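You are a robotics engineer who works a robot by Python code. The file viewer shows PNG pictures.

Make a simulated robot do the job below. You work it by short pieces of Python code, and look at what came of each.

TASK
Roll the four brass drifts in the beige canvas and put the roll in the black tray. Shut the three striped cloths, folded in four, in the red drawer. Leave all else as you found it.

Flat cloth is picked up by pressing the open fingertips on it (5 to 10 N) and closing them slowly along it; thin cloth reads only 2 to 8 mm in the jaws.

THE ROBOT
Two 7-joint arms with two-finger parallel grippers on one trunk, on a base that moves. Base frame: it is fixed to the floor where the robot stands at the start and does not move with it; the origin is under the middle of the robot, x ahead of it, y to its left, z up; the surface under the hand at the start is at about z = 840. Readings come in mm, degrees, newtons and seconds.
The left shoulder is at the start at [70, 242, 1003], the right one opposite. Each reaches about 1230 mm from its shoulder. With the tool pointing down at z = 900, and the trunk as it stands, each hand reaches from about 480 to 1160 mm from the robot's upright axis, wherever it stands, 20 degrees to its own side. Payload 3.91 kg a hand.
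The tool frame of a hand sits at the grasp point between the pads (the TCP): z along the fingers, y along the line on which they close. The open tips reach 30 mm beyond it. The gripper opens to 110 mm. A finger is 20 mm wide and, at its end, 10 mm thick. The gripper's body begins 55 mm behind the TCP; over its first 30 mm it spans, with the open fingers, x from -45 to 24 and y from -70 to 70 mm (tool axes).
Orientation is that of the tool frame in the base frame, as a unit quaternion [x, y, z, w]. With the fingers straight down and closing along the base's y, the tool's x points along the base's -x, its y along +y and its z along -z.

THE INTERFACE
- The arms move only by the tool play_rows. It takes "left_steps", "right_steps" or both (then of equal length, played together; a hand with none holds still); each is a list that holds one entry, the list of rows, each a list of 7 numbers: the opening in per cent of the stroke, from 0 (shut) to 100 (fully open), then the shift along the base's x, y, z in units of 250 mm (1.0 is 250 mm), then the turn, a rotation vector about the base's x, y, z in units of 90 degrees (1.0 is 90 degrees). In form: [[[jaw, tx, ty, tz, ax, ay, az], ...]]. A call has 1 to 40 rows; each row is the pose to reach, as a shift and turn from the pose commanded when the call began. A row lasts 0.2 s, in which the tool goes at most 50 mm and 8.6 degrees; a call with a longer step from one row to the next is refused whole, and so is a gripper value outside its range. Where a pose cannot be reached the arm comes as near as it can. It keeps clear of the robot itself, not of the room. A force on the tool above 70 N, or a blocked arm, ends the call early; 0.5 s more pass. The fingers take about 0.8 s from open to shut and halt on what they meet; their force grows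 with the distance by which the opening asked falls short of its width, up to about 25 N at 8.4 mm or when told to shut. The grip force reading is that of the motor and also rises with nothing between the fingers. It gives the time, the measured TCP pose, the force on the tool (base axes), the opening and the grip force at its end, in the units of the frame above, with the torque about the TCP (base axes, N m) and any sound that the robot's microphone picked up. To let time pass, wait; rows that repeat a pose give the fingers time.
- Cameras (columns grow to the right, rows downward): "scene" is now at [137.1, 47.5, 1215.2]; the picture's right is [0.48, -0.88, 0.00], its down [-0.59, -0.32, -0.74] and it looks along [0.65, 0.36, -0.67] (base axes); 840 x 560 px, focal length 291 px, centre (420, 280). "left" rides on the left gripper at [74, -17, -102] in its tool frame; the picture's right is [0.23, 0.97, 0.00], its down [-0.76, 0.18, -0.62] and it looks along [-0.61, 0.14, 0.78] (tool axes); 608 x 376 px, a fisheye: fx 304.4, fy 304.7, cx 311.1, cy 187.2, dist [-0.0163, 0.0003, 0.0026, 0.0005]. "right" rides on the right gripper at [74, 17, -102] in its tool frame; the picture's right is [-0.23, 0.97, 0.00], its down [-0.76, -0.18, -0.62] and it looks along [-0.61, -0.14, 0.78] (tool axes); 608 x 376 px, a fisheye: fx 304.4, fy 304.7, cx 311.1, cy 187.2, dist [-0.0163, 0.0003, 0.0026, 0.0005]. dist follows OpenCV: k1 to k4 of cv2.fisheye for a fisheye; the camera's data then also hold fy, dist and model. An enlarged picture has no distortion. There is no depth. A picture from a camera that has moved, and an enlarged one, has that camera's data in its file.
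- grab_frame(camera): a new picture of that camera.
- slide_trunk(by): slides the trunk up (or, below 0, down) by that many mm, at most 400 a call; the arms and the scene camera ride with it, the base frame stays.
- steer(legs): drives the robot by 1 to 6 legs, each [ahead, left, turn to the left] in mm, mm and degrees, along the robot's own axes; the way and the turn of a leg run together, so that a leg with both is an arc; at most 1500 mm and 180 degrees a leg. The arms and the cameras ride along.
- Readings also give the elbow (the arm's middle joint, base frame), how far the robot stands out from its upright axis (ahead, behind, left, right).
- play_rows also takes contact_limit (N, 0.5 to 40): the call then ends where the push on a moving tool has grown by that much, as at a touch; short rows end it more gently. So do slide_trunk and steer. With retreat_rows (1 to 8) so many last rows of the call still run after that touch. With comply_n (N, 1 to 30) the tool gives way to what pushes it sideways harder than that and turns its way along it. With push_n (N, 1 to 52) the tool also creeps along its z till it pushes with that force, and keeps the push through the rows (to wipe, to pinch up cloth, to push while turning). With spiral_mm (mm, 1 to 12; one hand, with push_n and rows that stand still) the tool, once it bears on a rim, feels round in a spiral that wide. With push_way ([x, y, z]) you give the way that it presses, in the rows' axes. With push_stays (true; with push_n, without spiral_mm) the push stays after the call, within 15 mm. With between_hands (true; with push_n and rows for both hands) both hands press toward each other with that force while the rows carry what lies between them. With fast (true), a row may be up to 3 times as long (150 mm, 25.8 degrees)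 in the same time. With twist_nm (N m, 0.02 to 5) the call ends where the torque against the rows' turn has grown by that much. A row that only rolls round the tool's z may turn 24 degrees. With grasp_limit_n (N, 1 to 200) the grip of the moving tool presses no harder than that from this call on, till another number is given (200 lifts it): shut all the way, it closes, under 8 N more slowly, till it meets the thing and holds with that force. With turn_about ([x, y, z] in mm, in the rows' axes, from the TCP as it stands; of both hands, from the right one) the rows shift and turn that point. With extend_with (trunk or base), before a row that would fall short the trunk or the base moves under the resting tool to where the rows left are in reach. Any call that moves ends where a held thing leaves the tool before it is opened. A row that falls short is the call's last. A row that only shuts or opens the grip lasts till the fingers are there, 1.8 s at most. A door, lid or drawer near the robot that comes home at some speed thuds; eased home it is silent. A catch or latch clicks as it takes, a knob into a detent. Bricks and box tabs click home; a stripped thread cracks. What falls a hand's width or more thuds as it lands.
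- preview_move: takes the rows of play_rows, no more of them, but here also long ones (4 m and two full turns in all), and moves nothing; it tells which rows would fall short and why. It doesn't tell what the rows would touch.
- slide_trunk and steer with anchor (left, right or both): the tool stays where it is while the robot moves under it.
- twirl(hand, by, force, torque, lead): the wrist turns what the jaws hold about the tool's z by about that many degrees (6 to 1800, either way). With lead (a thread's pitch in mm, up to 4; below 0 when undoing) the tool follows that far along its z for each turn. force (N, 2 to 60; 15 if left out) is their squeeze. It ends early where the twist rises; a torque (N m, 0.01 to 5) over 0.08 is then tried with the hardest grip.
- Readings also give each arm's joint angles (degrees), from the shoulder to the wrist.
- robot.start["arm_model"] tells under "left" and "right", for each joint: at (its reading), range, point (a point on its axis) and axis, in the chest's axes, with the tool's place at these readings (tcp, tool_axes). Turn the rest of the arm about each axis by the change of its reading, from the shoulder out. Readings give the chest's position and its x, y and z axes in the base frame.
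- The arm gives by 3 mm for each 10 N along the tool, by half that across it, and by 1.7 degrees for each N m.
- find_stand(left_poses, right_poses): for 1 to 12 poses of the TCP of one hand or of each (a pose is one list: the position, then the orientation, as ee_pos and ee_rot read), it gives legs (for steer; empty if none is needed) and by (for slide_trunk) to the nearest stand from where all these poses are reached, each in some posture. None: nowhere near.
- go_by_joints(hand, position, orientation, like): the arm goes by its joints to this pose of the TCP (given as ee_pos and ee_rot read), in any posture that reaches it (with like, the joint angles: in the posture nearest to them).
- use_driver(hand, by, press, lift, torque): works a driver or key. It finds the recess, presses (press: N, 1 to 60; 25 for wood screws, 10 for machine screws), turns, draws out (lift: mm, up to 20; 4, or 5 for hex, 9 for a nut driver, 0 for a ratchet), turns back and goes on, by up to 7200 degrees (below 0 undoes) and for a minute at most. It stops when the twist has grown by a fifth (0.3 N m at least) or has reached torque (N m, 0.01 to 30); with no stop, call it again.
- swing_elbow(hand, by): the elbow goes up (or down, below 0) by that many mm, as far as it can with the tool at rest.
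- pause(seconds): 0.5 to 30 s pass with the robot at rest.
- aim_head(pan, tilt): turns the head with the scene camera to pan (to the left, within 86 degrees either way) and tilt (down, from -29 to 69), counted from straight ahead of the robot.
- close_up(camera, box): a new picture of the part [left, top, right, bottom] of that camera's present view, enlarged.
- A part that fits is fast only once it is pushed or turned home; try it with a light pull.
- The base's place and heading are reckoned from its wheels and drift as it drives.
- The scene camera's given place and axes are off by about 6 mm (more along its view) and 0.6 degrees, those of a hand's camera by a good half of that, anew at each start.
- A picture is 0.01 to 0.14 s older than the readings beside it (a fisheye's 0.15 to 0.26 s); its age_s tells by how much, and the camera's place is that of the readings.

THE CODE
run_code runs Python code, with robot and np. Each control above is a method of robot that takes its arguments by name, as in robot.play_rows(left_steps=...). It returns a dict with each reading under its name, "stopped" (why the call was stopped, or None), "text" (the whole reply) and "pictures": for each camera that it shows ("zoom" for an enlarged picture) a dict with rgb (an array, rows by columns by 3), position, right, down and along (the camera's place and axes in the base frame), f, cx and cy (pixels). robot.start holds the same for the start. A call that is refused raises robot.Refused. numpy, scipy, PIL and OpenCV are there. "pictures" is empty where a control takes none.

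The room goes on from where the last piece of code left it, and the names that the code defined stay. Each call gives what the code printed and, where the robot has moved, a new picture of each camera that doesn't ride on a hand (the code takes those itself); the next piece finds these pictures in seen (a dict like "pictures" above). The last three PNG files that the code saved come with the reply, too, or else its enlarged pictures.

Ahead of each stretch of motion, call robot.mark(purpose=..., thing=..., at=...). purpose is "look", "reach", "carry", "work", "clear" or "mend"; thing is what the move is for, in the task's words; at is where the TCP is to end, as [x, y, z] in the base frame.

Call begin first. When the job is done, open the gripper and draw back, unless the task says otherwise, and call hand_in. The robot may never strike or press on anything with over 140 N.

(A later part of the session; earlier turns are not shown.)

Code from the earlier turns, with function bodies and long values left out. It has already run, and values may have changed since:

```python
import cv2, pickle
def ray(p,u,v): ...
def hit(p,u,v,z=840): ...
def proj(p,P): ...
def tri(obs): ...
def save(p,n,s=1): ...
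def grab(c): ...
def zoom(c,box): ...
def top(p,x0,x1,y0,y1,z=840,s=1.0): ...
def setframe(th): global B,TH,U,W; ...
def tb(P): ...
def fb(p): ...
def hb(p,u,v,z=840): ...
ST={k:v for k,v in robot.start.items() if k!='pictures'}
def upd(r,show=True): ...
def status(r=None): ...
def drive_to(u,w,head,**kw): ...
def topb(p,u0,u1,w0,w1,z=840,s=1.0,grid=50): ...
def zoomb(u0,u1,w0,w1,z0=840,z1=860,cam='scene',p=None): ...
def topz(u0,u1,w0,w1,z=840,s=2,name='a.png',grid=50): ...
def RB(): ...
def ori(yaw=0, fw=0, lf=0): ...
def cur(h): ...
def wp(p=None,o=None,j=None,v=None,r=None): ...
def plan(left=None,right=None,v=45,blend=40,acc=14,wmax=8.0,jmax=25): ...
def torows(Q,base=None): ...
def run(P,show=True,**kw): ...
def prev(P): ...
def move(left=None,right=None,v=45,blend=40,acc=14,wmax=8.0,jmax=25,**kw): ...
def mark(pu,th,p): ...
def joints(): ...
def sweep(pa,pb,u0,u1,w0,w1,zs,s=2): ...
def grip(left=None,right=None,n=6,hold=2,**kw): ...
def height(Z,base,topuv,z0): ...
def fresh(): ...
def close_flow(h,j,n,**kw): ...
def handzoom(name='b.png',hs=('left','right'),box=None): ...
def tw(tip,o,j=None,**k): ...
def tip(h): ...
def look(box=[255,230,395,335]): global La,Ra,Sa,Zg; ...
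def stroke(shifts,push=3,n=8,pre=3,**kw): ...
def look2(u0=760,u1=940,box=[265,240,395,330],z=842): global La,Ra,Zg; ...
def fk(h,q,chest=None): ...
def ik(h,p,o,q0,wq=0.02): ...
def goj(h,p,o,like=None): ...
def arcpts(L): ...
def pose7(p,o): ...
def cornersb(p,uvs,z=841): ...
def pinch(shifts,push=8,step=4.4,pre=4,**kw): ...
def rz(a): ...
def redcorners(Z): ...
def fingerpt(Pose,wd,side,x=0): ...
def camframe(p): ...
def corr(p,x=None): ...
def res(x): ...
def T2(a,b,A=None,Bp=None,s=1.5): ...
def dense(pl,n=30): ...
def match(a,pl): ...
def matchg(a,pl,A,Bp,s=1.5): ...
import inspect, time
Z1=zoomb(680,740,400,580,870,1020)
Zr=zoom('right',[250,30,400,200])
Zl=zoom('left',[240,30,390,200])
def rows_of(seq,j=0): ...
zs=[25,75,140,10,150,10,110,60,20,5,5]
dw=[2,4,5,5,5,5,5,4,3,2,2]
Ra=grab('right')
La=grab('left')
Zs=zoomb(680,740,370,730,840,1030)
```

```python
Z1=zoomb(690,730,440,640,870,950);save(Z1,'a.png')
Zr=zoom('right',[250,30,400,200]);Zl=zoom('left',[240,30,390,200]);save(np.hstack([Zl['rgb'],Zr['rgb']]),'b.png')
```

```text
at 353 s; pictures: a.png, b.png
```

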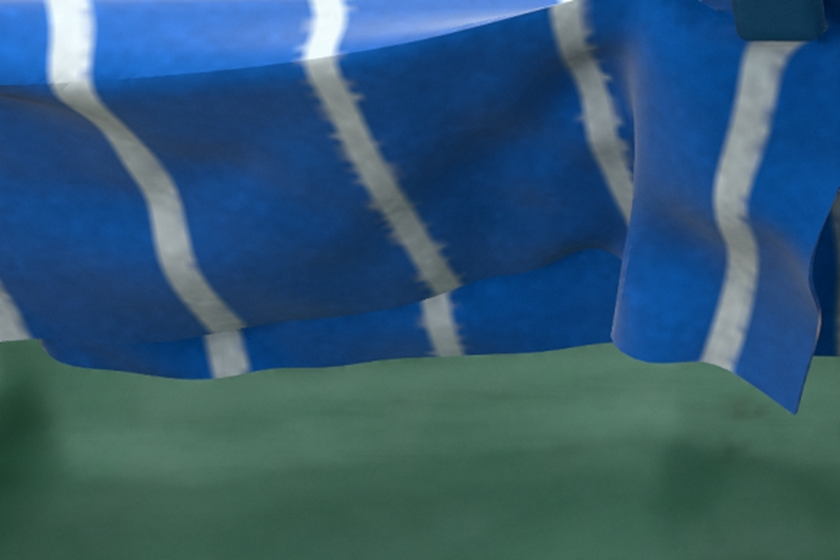

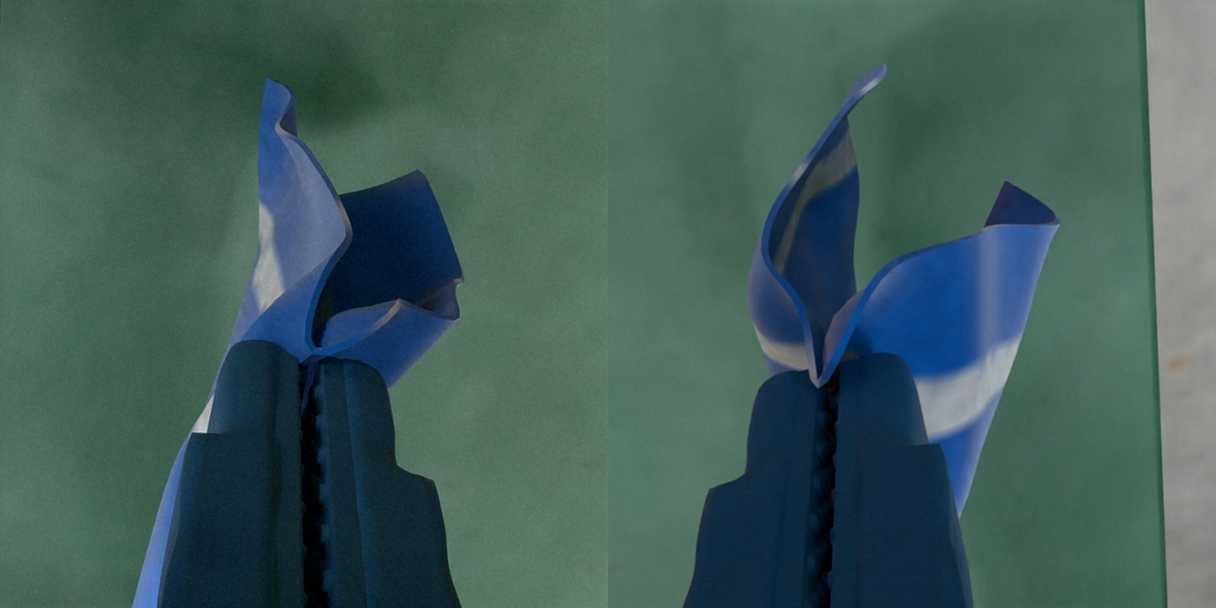

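```python
u0=912
pth=[(u0-25,1012,0),(u0,985,0),(u0-45,930,10),(u0-100,882,26),(u0-158,853,40)]
Lw=[tw([u,668,z],ori(-90,t)) for u,z,t in pth];Rw=[tw([u,432.5,z],ori(90,t)) for u,z,t in pth]
for x in Lw[2:]+Rw[2:]:x['v']=17
Lw[1]['r']=12;Rw[1]['r']=12;Lw[1]['v']=12;Rw[1]['v']=12
P=plan(Lw,Rw,v=30,blend=25);r=prev(P)
```

```text
24 rows: every row is in reach
at 353 s; pictures: scene
```

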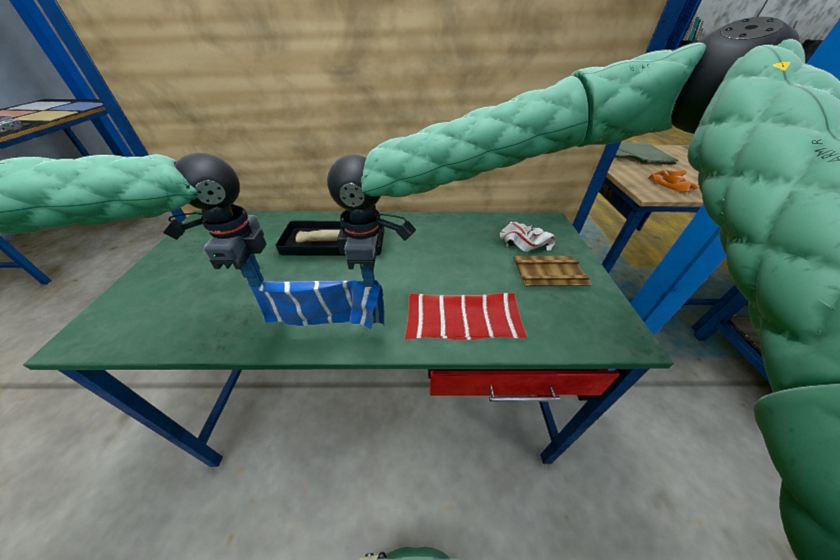

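```python
mark('carry','blue striped cloth',[735,432,876])
run(P)
time.sleep(0.6);Ra=grab('right');La=grab('left');Zs=zoomb(720,930,370,730,840,880)
save(np.hstack([La['rgb'],Ra['rgb']]),'a.png',1.4);save(Zs,'b.png')
```

```text
t=358.2 l: p[735.1 667.8 875.8] F[-0.1 -2.8  0.1] w2.0 g24.7 | r: p[735.6 432.4 875.4] F[-0.3  1.   0.5] w1.8 g21.3 |  
   >> left joints allow a turn about the tool's z of: [180.0, -190.0] / right joints allow a turn about the tool's z of: [230.0, -230.0]
at 358 s; pictures: scene, a.png, b.png
```

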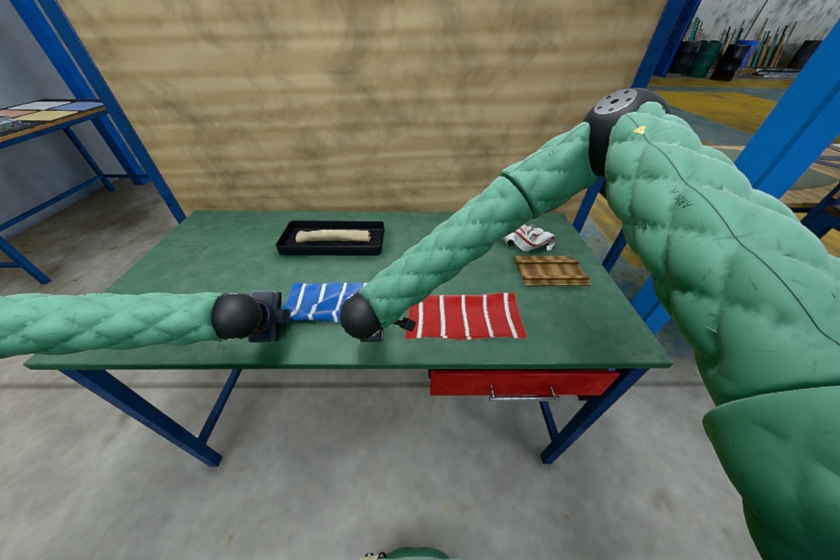

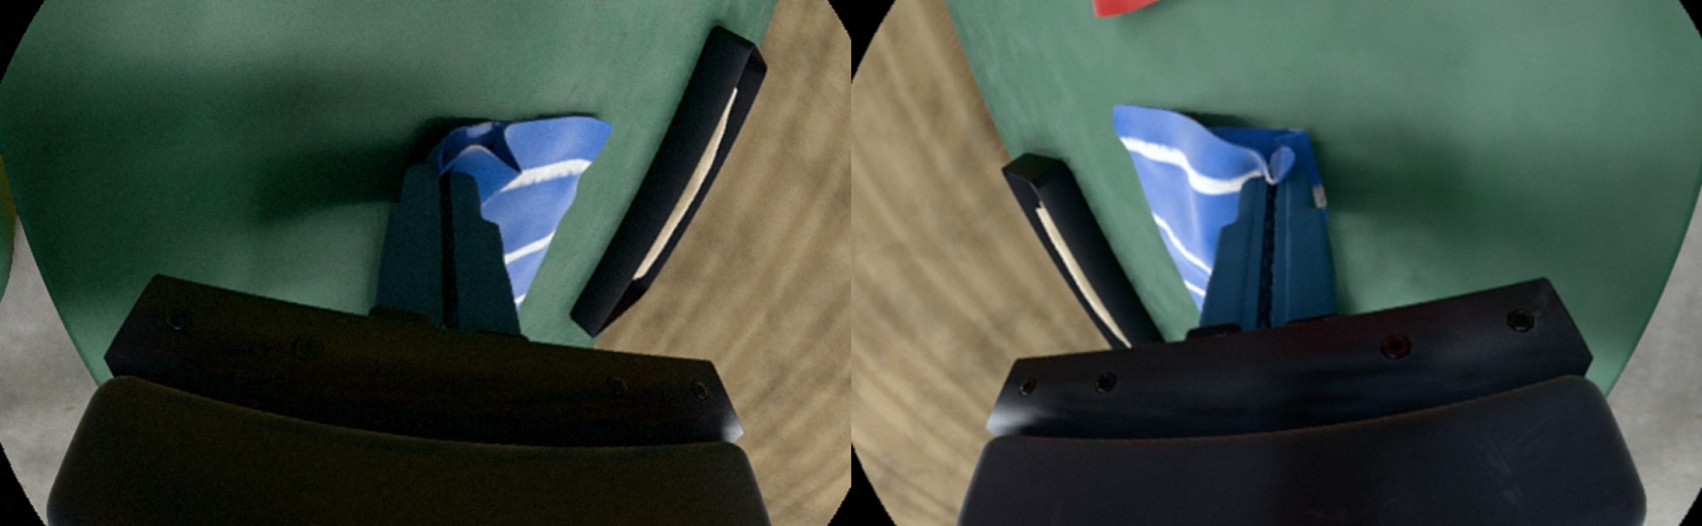

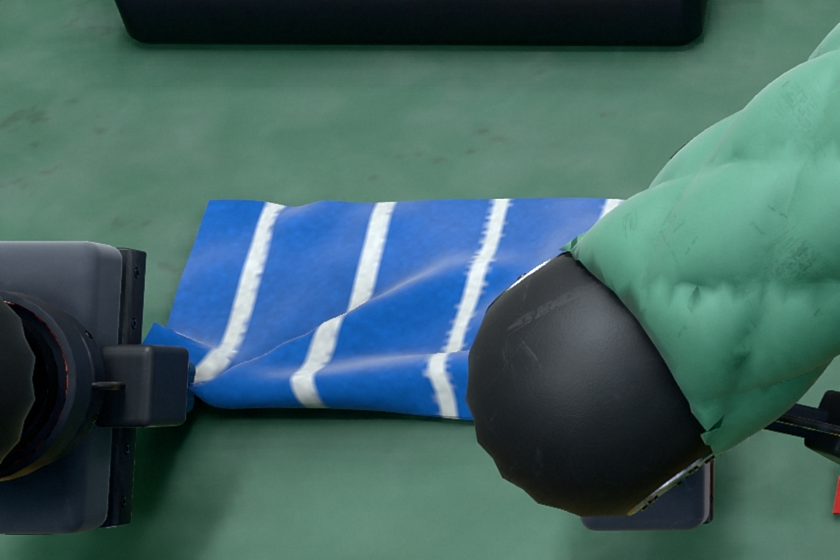

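```python
def rel(h,d,dz=0,o=None,j=None,**k):
    p,oo=cur(h);return wp(p-oo.apply([0,0,d])+np.array([0,0,dz]),o,j,**k)
mark('clear','blue striped cloth',[700,432,925])
move(left=[rel('left',1,3,j=15,r=0)],right=[rel('right',1,3,j=15,r=0)],v=6,jmax=7)
mark('reach','white striped cloth',[980,60,1060])
P=plan(left=[rel('left',55,j=16,v=22),wp([760,690,1030],ori(-90,10),36),wp([850,690,1100],ori(-90,0),38)],
       right=[rel('right',55,j=16,v=22),wp([780,330,1030],ori(75,15),36),wp([1000,40,1075],ori(20,5),38)],v=45,blend=50)
prev(P);run(P)
time.sleep(0.6);Ra=grab('right');La=grab('left');Zs=zoomb(720,930,370,730,840,880)
save(np.hstack([La['rgb'],Ra['rgb']]),'a.png',1.4);save(Zs,'b.png')
Zw=zoomb(1020,1230,-160,50,840,900);save(Zw,'c.png')
```

```text
t=359.6 l: p[735.7 668.7 879.2] F[ 0.2 -1.  -0.2] w13.9 g0.2 | r: p[735.7 432.3 879.3] F[-0.3 -0.3  0.3] w14.6 g0.0 |  
   >> left joints allow a turn about the tool's z of: [180.0, -190.0] / right joints allow a turn about the tool's z of: [230.0, -230.0]
17 rows: every row is in reach
t=363.5 l: p[ 849.9  689.7 1100.1] F[-0.2 -0.   0.1] w37.9 g0.0 | r: p[ 999.8   39.9 1074.8] F[-0.5 -0.1  0.2] w37.7 g0.2 |  
   >> left joints allow a turn about the tool's z of: [120.0, -220.0] / right joints allow a turn about the tool's z of: [160.0, -190.0]
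at 363 s; pictures: scene, a.png, b.png, c.png
```

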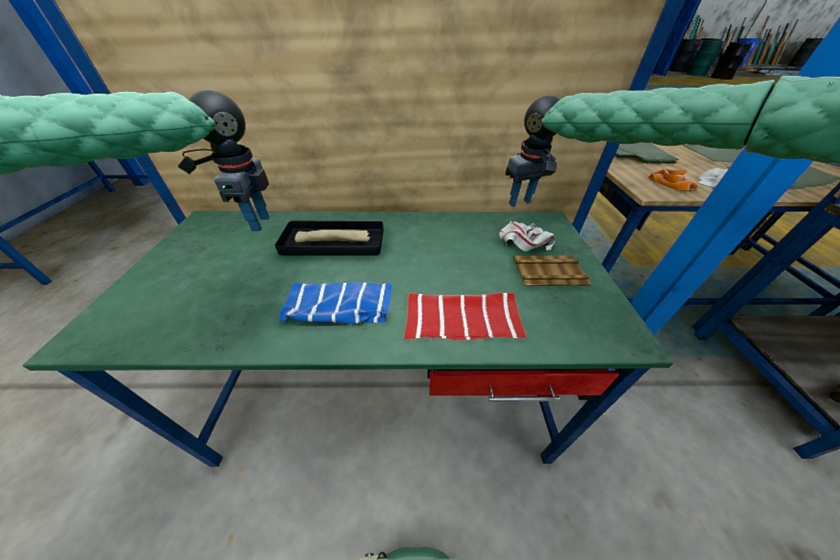

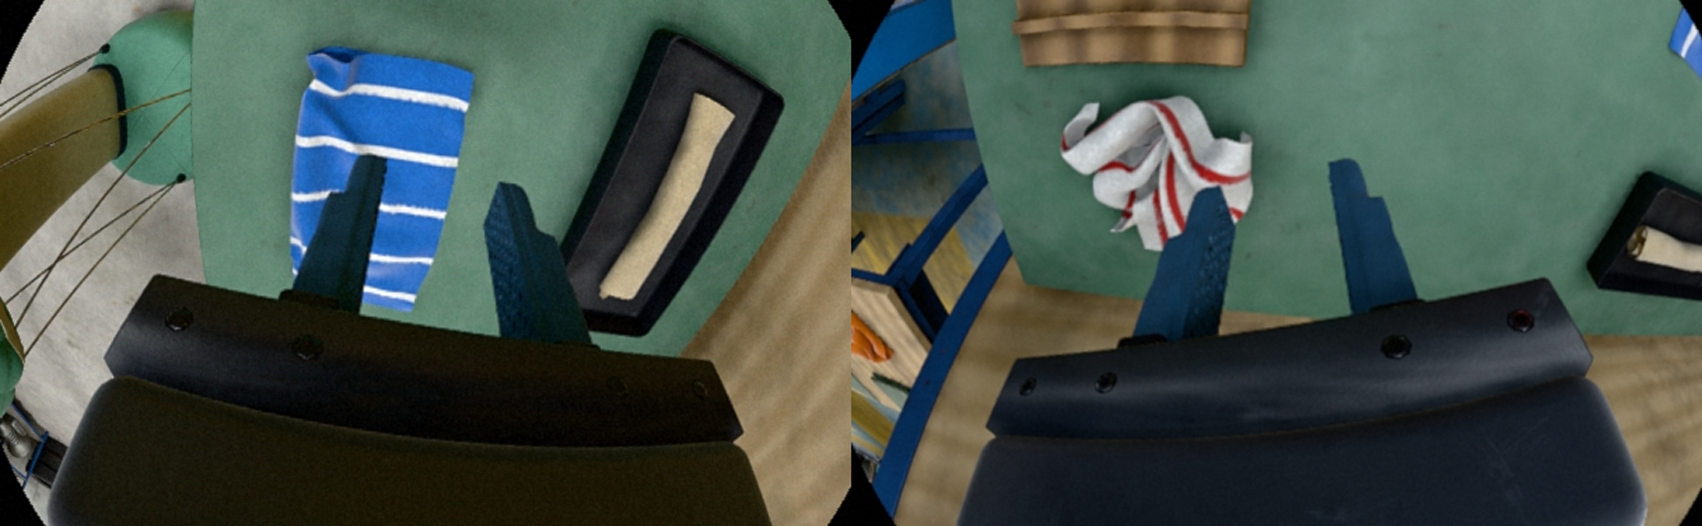

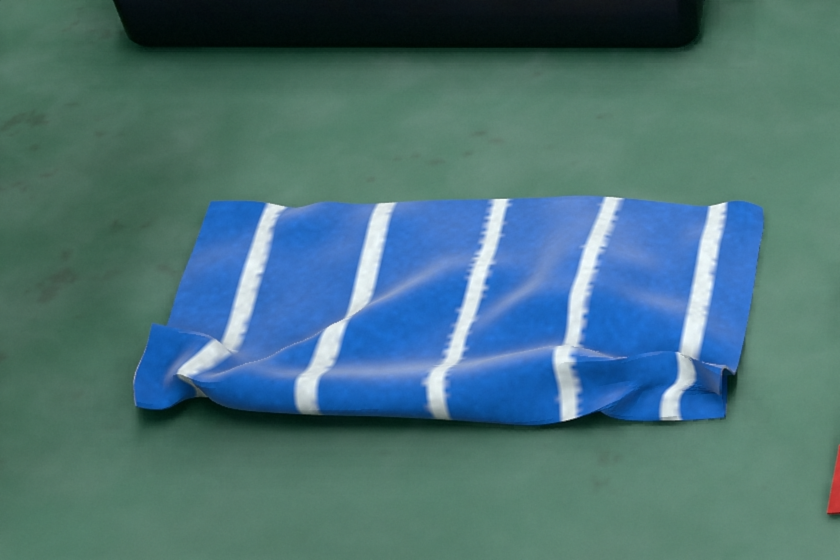

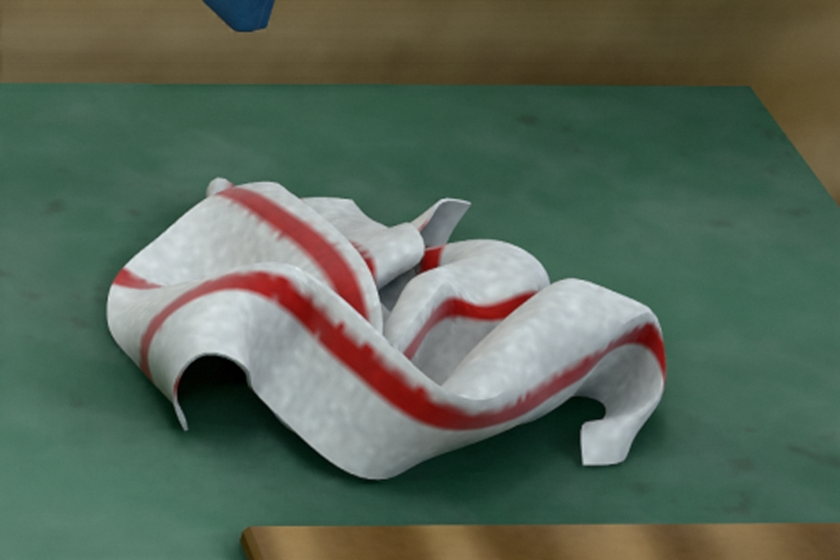

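```python
Zr=zoom('right',[135,45,305,195]);save(Zr,'a.png',1.5)
Zw1=zoomb(1050,1130,-40,40,840,890);Zw2=zoomb(1030,1110,-160,-80,840,890)
save(Zw1,'b.png');save(Zw2,'c.png')
```

```text
at 363 s; pictures: a.png, b.png, c.png
```

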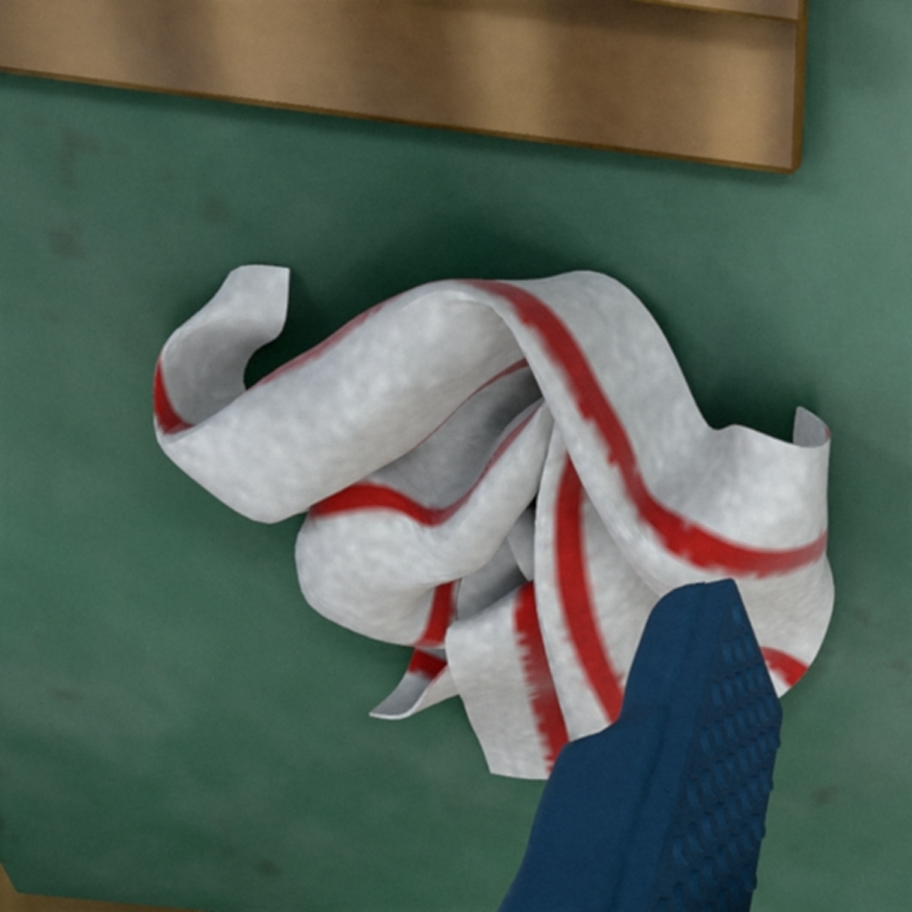

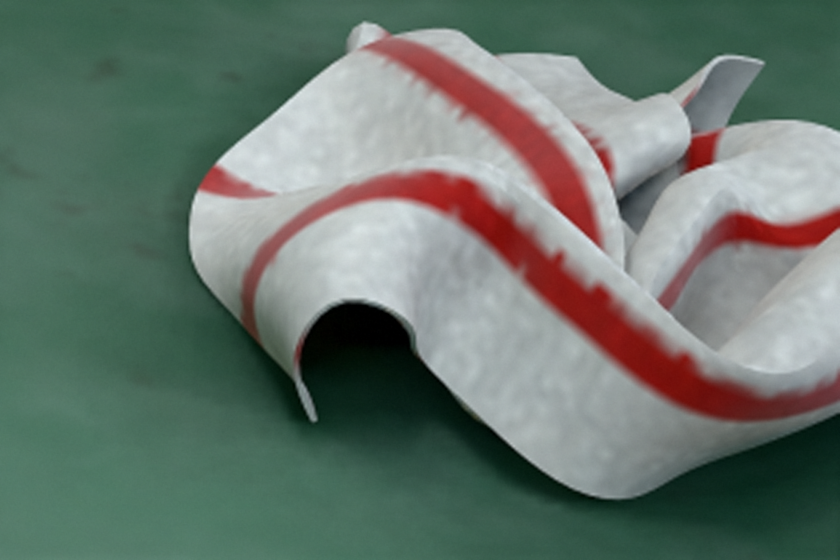

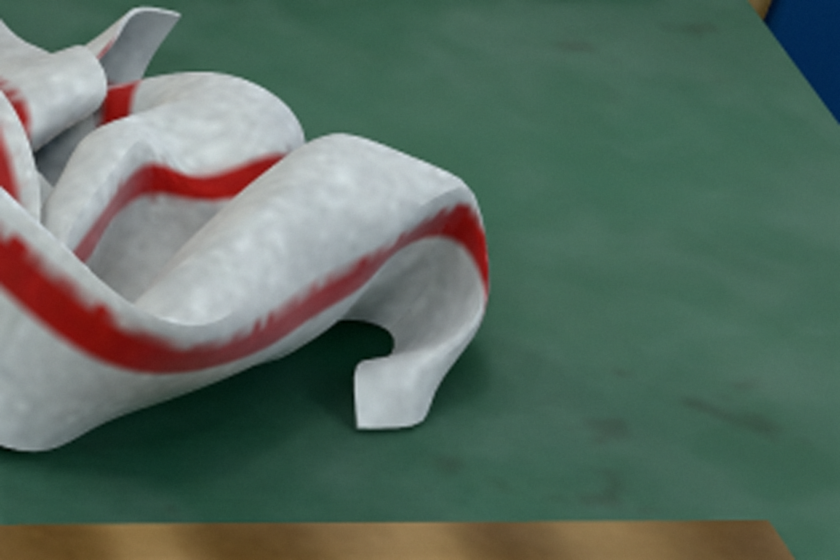

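```python
c1=corr(Zw1);c2=corr(Zw2)
def TT(a,c,b,name):
    P,e=tri([(Zr,a[0]/1.5,a[1]/1.5),(c,*b)]);print(name,tb(P),np.round(e[0],1))
TT((289,267),c2,(357,430),'E')
TT((235,267),c2,(424,424),'E side')
TT((283,328),c2,(356,366),'E near edge')
TT((245,385),c2,(394,340),'E near edge2')
TT((160,355),c2,(486,300),'stripe side')
TT((165,432),c2,(470,205),'stripe top')
TT((268,522),c2,(340,134),'ridge far')
TT((798,407),c1,(315,421),'F')
TT((790,443),c1,(350,300),'arch top')
TT((712,428),c1,(415,348),'arch right')
TT((590,271),c1,(620,497),'low')
TT((690,540),c1,(440,180),'stripe top')
TT((826,545),c1,(250,335),'stripe side')
TT((805,672),c1,(205,180),'stripe2 side')
TT((370,714),c1,(765,64),'far corner')
save(np.hstack([topb(Ra,990,1240,-170,60,840,3,25),topb(Ra,990,1240,-170,60,875,3,25)]),'a.png')
```

```text
E [1059.8 -121.4  838.6] 0.4
E side [1061.3 -135.7  839. ] 0.3
E near edge [1072.5 -123.1  846.3] 0.2
E near edge2 [1094.4 -141.4  837.4] 0.1
stripe side [1076.5 -148.3  860.6] 0.2
stripe top [1088.2 -143.5  877. ] 0.0
ridge far [1107.3 -120.7  882.7] 0.4
F [1081.4    8.7  838.5] 0.6
arch top [1073.2   10.4  875.4] 1.4
arch right [1081.7  -10.7  856.8] 2.1
low [1049.1  -46.1  842.3] 1.2
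stripe top [1094.5  -11.4  891. ] 2.1
stripe side [1123.8   15.7  834. ] 3.3
stripe2 side [1165.9   15.4  845.5] 0.4
far corner [1184.1 -114.9  864.8] 0.1
at 363 s; pictures: a.png
```

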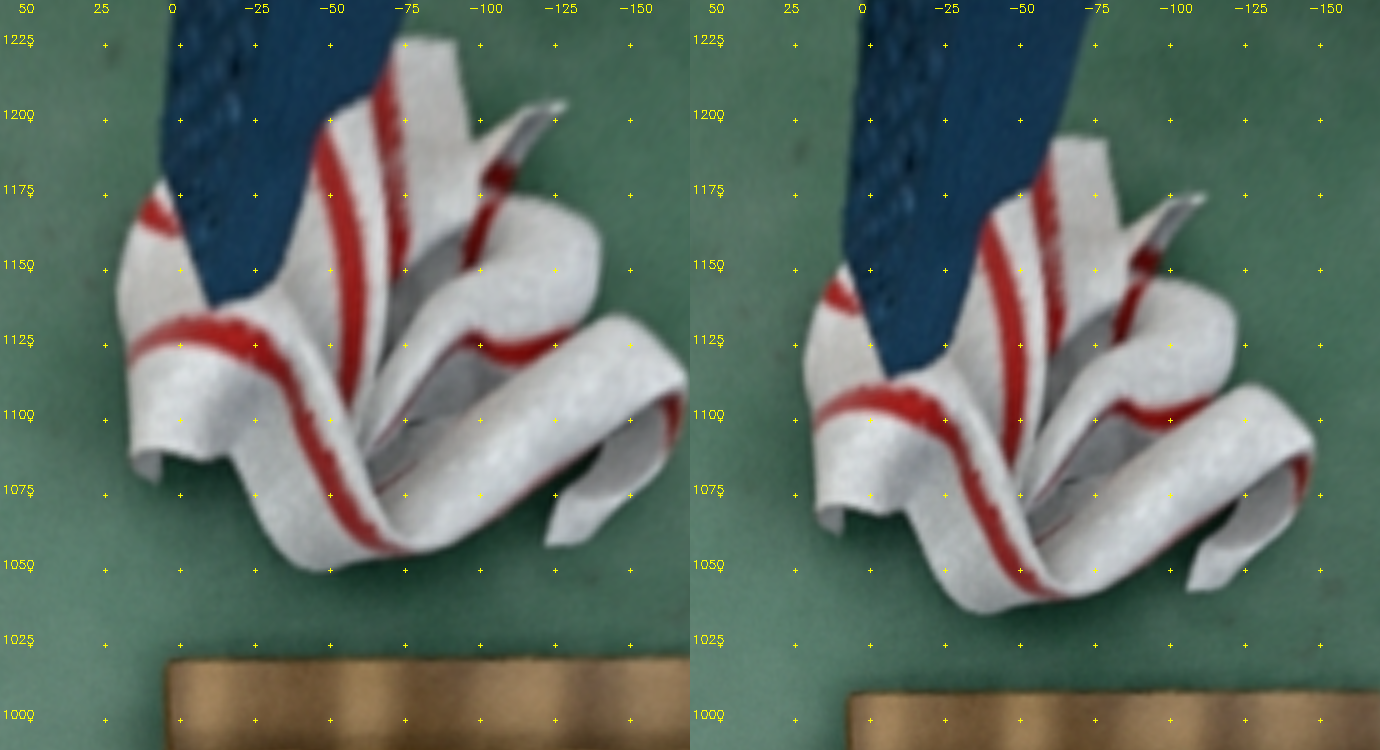

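```python
print({k:(tb(v) if 'elbow' in k else v) for k,v in ST.items() if 'elbow' in k or 'stands' in k or 'robot' in k})
oF=rz(-14)*ori(0,45)
tF=np.array([1090,14,850.])
dF=oF.apply([0,0,1]);print(dF)
pre=tF+np.array([-42,10,32])
for t in (tF,pre):
    p=t-30*dF;print('cam',p+oF.apply([74,-17,-102]),'body',[np.round(p+oF.apply([24,y,-55])) for y in(-70,70)])
Lw=[wp([920,330,1050],rz(-40)*ori(0,25),30),tw(pre+[-25,10,40],oF,26),tw(pre,oF,26,v=18)]
Rw=[wp([1040,-80,1020],ori(8),44),wp([1064,-138,960],ori(0),48),wp([1064,-138,935],ori(0),48)]
P=plan(Lw,Rw,v=45,blend=50);prev(P)
prev(plan(Lw+[tw(tF,oF)],Rw+[wp([1068,-138,872])]))
# rack height
print(tb(tri([(Zr,797/1.5,172/1.5),(corr(Zw),247,527)])[0]))
```

```text
{'left_elbow': array([ 464.9, 1023.4, 1332. ]), 'right_elbow': array([ 572.5, -251.1, 1355. ]), 'robot x, y, heading': [-14.2, 350.4, 19.5], 'stands out': [940.0, 270.0, 790.0, 680.0]}
[ 0.7 -0.2 -0.7]
cam [944.6  32.7 891. ] body [array([998., -35., 893.]), array([1032.,  101.,  893.])]
cam [902.6  42.7 923. ] body [array([956., -25., 925.]), array([990., 111., 925.])]
21 rows: every row is in reach
23 rows: every row is in reach
[1019.1    5.8  844.8]
at 363 s; pictures: scene
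```

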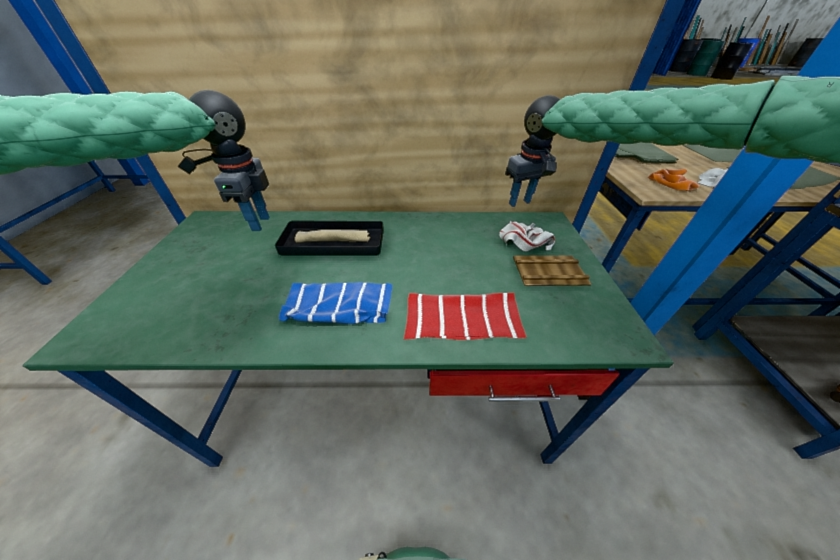

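```python
oF=rz(-14)*ori(0,47);dF=oF.apply([0,0,1])
Lw=[wp([920,330,1050],rz(-40)*ori(0,25),30),tw(pre+[-25,10,40],oF,26),tw(pre,oF,26,v=18)]
mark('reach','white striped cloth',pre-30*dF)
move(Lw,Rw,v=45,blend=50)
time.sleep(0.5);Ra=grab('right');La=grab('left')
save(np.hstack([La['rgb'],Ra['rgb']]),'a.png',1.4)
Zl=zoom('left',[190,40,400,220]);Zr2=zoom('right',[220,30,440,230]);save(np.hstack([Zl['rgb'],Zr2['rgb']]),'b.png',1.3)
Zw3=zoombx=zoomb(1020,1230,-160,50,840,900);save(Zw3,'c.png')
```

```text
t=368.9 l: p[1026.2   29.9  902.6] F[ 0.4 -1.4 -0.4] w25.9 g0.1 | r: p[1063.5 -138.2  935.1] F[-0.4 -0.2  0.2] w46.6 g0.0 |  
   >> left joints allow a turn about the tool's z of: [280.0, -140.0] / right joints allow a turn about the tool's z of: [160.0, -190.0]
at 369 s; pictures: scene, a.png, b.png, c.png
```

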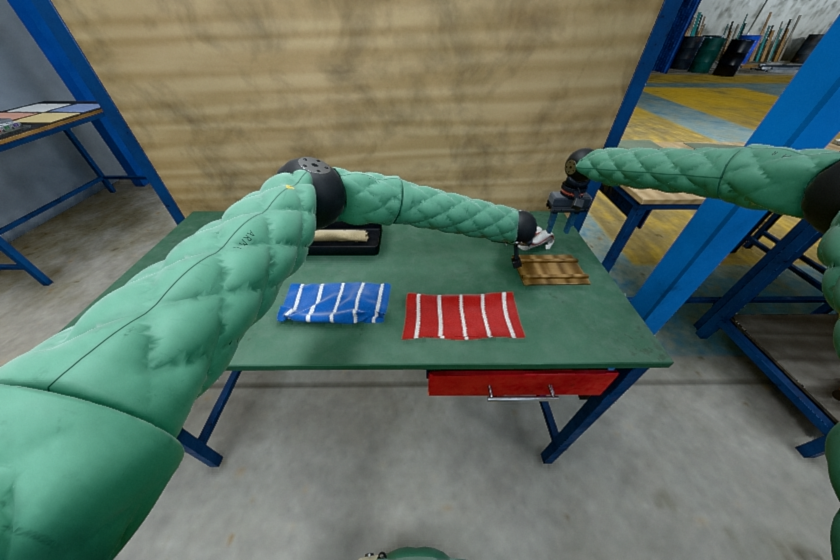

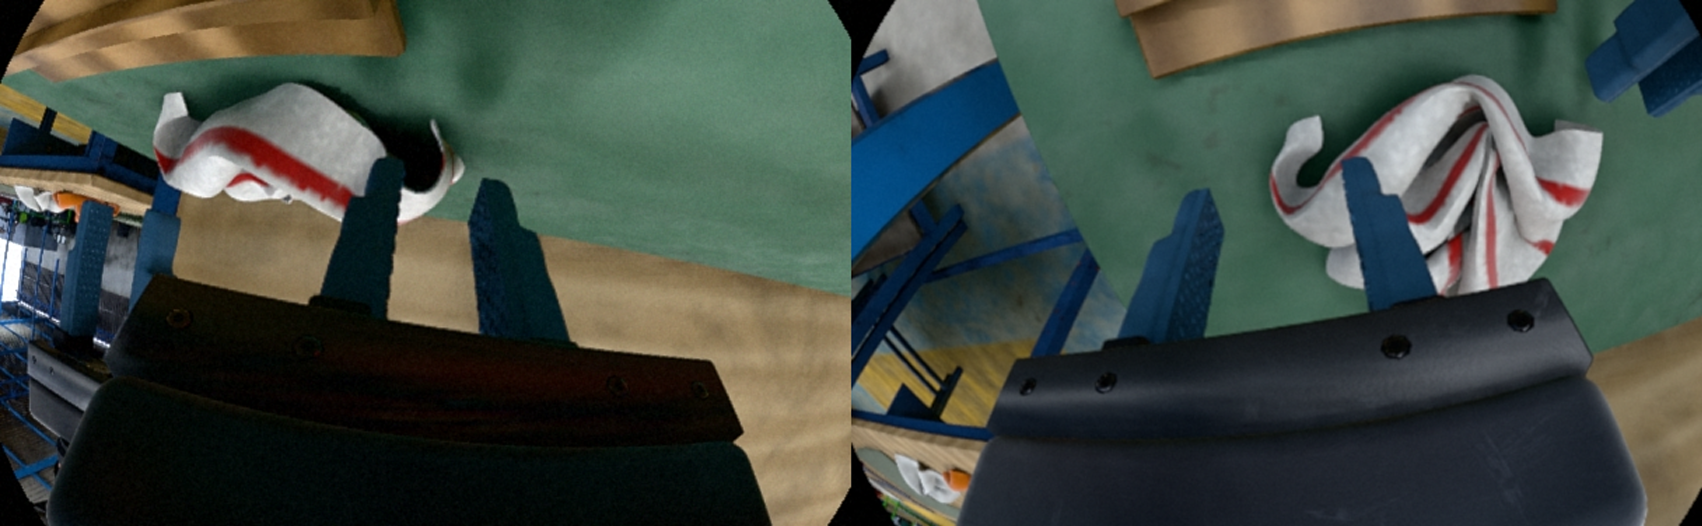

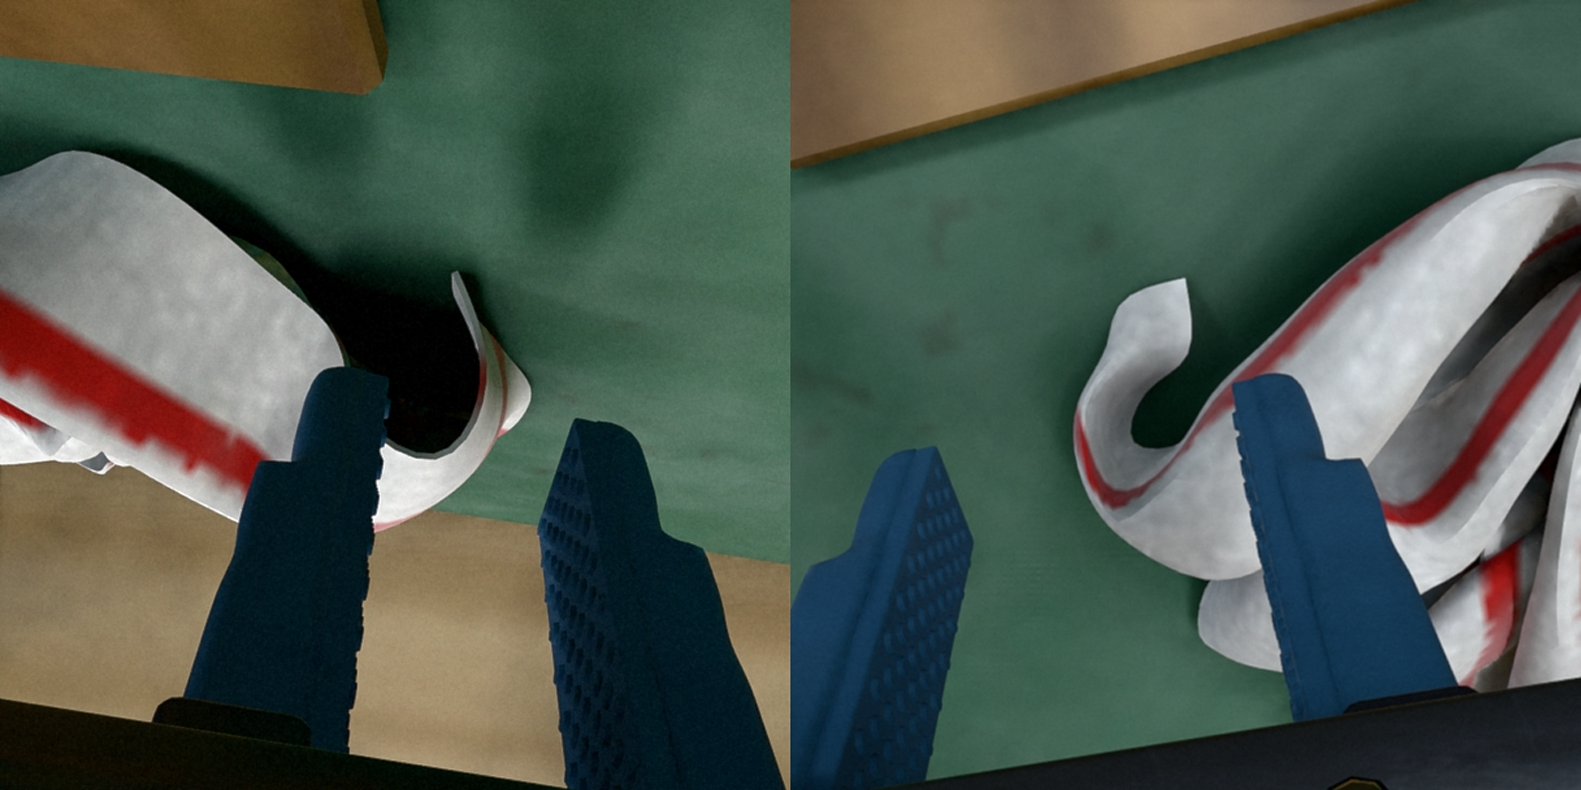

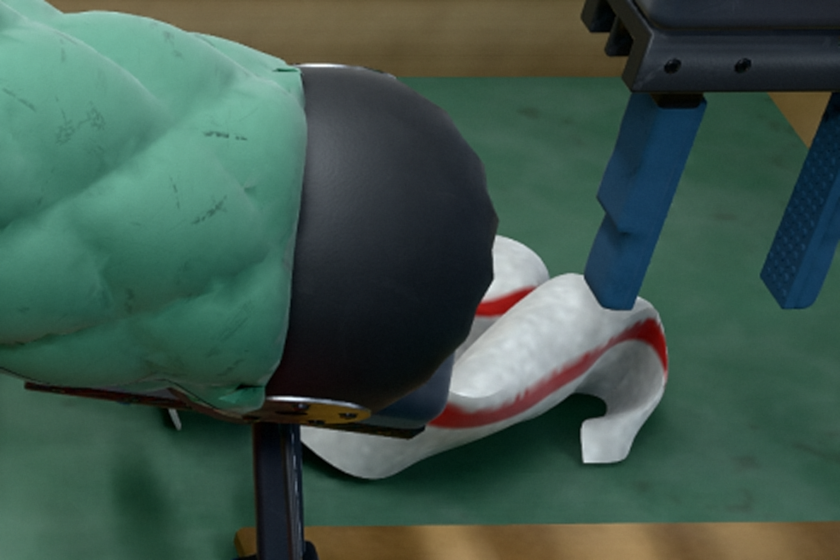

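```python
def T3(obs,name):
    P,e=tri(obs);print(name,tb(P),np.round(e,1))
T3([(Zl,456/1.3,272/1.3),(Zr,798/1.5,407/1.5)],'F')
print('F on table',hb(Zl,456/1.3,272/1.3,841),hb(Zr,798/1.5,407/1.5,841))
T3([(Zl,483/1.3,400/1.3),(Zr,829/1.5,437/1.5)],'wall')
T3([(Zl,425/1.3,457/1.3),(Zr,775/1.5,440/1.5)],'top')
T3([(Zl,345/1.3,360/1.3),(Zr,712/1.5,428/1.5)],'right')
x0=608*1.3
print('E',hb(Zr2,(1186-x0)/1.3,279/1.3,841),hb(Zr2,(1127-x0)/1.3,295/1.3,841))
T3([(Zr2,(1186-x0)/1.3,279/1.3),(Zr,289/1.5,267/1.5)],'E')
T3([(Zr2,(1190-x0)/1.3,352/1.3),(Zr,283/1.5,328/1.5)],'E2')
T3([(Zr2,(1133-x0)/1.3,425/1.3),(Zr,245/1.5,380/1.5)],'E3')
T3([(Zr2,(1078-x0)/1.3,410/1.3),(Zr,160/1.5,355/1.5)],'Estripe')
T3([(Zr2,(1110-x0)/1.3,497/1.3),(Zr,168/1.5,425/1.5)],'Estripe2')
save(np.hstack([topb(Ra,1020,1150,-190,-90,841,5,10),topb(Ra,1020,1150,-190,-90,865,5,10)]),'a.png',1.3)
```

```text
F [1082.6    9.7  836. ] [1.7 1.7]
F on table [1071.8   13.3  841. ] [1079.8    8.4  841. ]
wall [1076.7   19.9  862.1] [1.7 1.7]
top [1072.9    9.5  875. ] [4. 4.]
right [1081.6   -9.6  856.4] [3.1 3.1]
E [1058.4 -121.1  841. ] [1058.9 -133.9  841. ]
E [1058.9 -121.1  840.2] [0.2 0.2]
E2 [1072.1 -123.1  846.6] [0.2 0.2]
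E3 [1090.2 -139.2  840.5] [0.9 0.9]
Estripe [1074.  -147.5  862.1] [1.5 1.5]
Estripe2 [1087.9 -144.3  873.3] [0.4 0.4]
at 369 s; pictures: a.png
```

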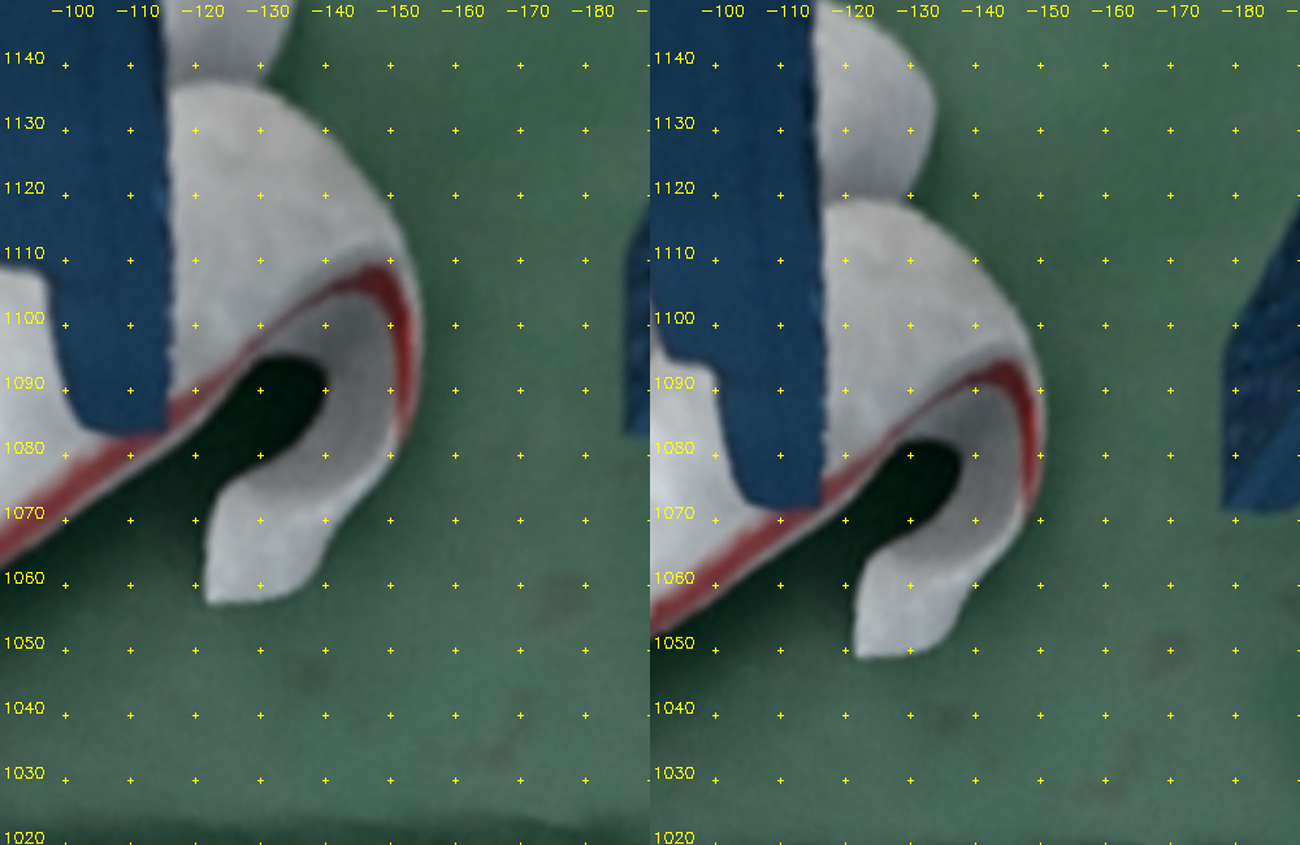

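```python
tF=np.array([1093,17.5,849.5])
mark('reach','white striped cloth',tF-30*dF)
move(left=[tw([1062,22,852],oF,24,r=14),tw(tF,oF,24)],v=13)
fresh();La=grab('left');Ra=grab('right')
Zl=zoom('left',[200,40,420,230]);Zr3=zoom('right',[420,10,600,190]);save(np.hstack([Zl['rgb'],Zr3['rgb']]),'b.png',1.3)
```

```text
t=370.4 l: p[1072.3   22.1  869.8] F[-0.2 -1.4  0.1] w25.9 g0.0 | r: p[1063.6 -138.3  934.9] F[-0.4 -0.3  0.1] w46.6 g0.1 |  
   >> left joints allow a turn about the tool's z of: [260.0, -140.0]
at 370 s; pictures: scene, b.png
```

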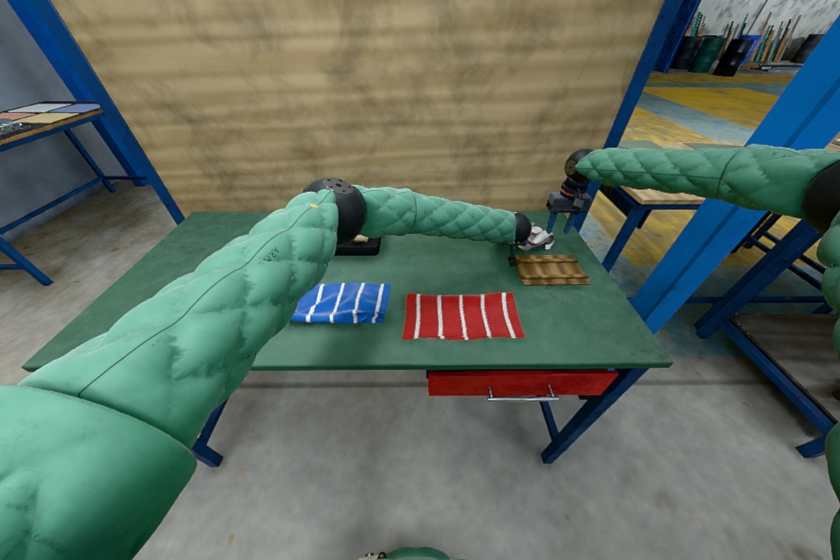

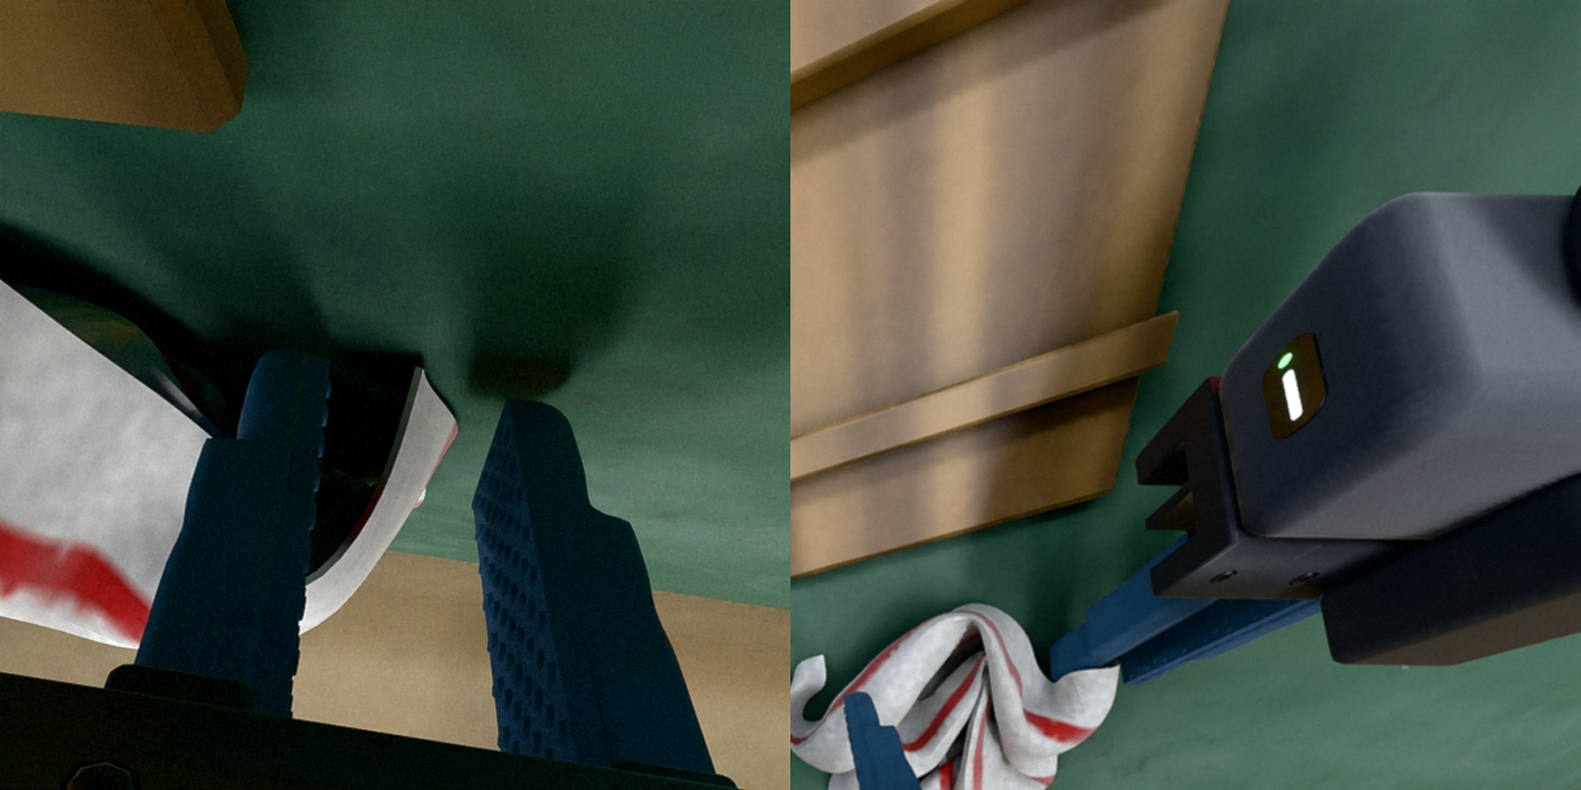

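```python
print('F',hb(Zl,420/1.3,367/1.3,841),'tip',tip('left'))
Zr4=zoom('right',[470,70,570,150]);save(Zr4,'a.png',1.5)
p,o=cur('left')
im=Zr4['rgb'].copy()
for y in(-13,13):
    pts=proj(Zr4,fb([p+o.apply([x,y,z])-[0,3,0] for x,z in[(-10,0),(-10,30),(10,30),(10,0)]]))
    cv2.polylines(im,[pts.astype(np.int32)],False,(255,255,0),1)
save(im,'a.png',1.5)
```

```text
F [1079.5   19.   841. ] tip [1093.6   16.8  849.3]
at 370 s; pictures: a.png
```

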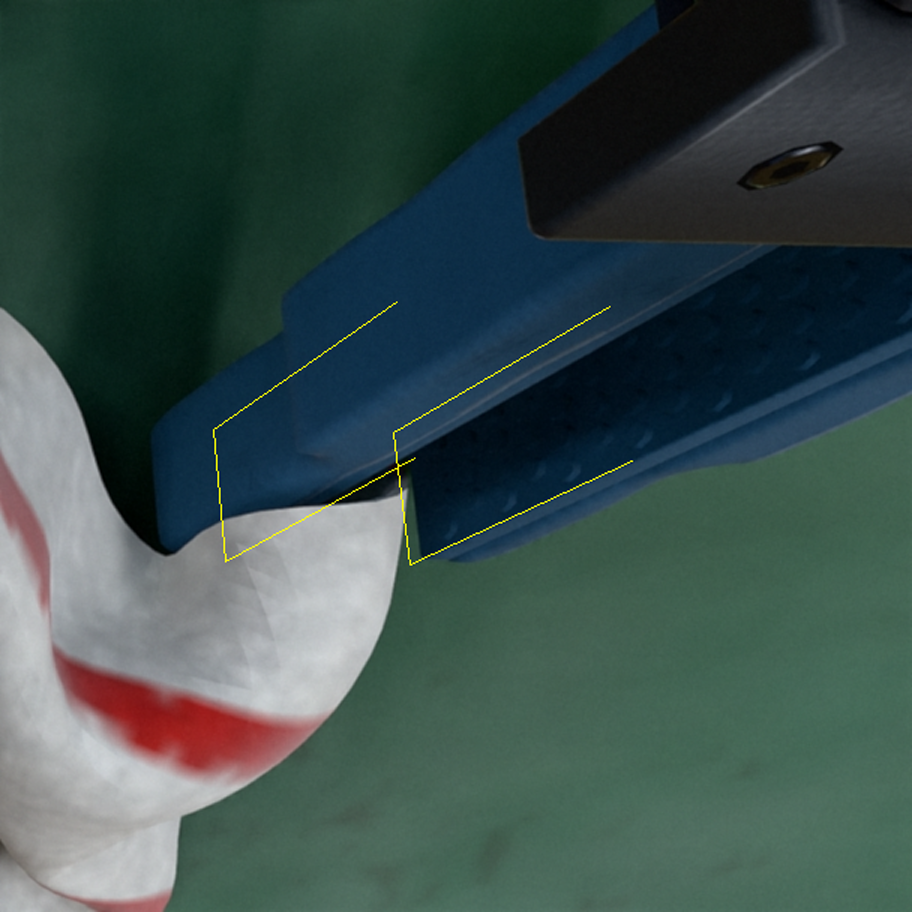

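```python
mark('work','white striped cloth',cur('left')[0]+[3,0,1])
move(left=[wp(cur('left')[0]+[3,0,1],None,0)],v=5,jmax=9)
fresh();La=grab('left')
Zl=zoom('left',[200,40,420,230]);Zr4=zoom('right',[470,70,570,150]);save(np.hstack([Zl['rgb'],Zr4['rgb']]),'b.png',1.3)
```

```text
t=372.4 l: p[1075.    22.   870.3] F[-0.1 -1.5 -0.2] w2.0 g24.9 | r: p[1063.9 -138.3  934.6] F[-0.4 -0.2  0.1] w46.6 g0.1 |  
   >> left joints allow a turn about the tool's z of: [260.0, -140.0]
at 372 s; pictures: scene, b.png
```

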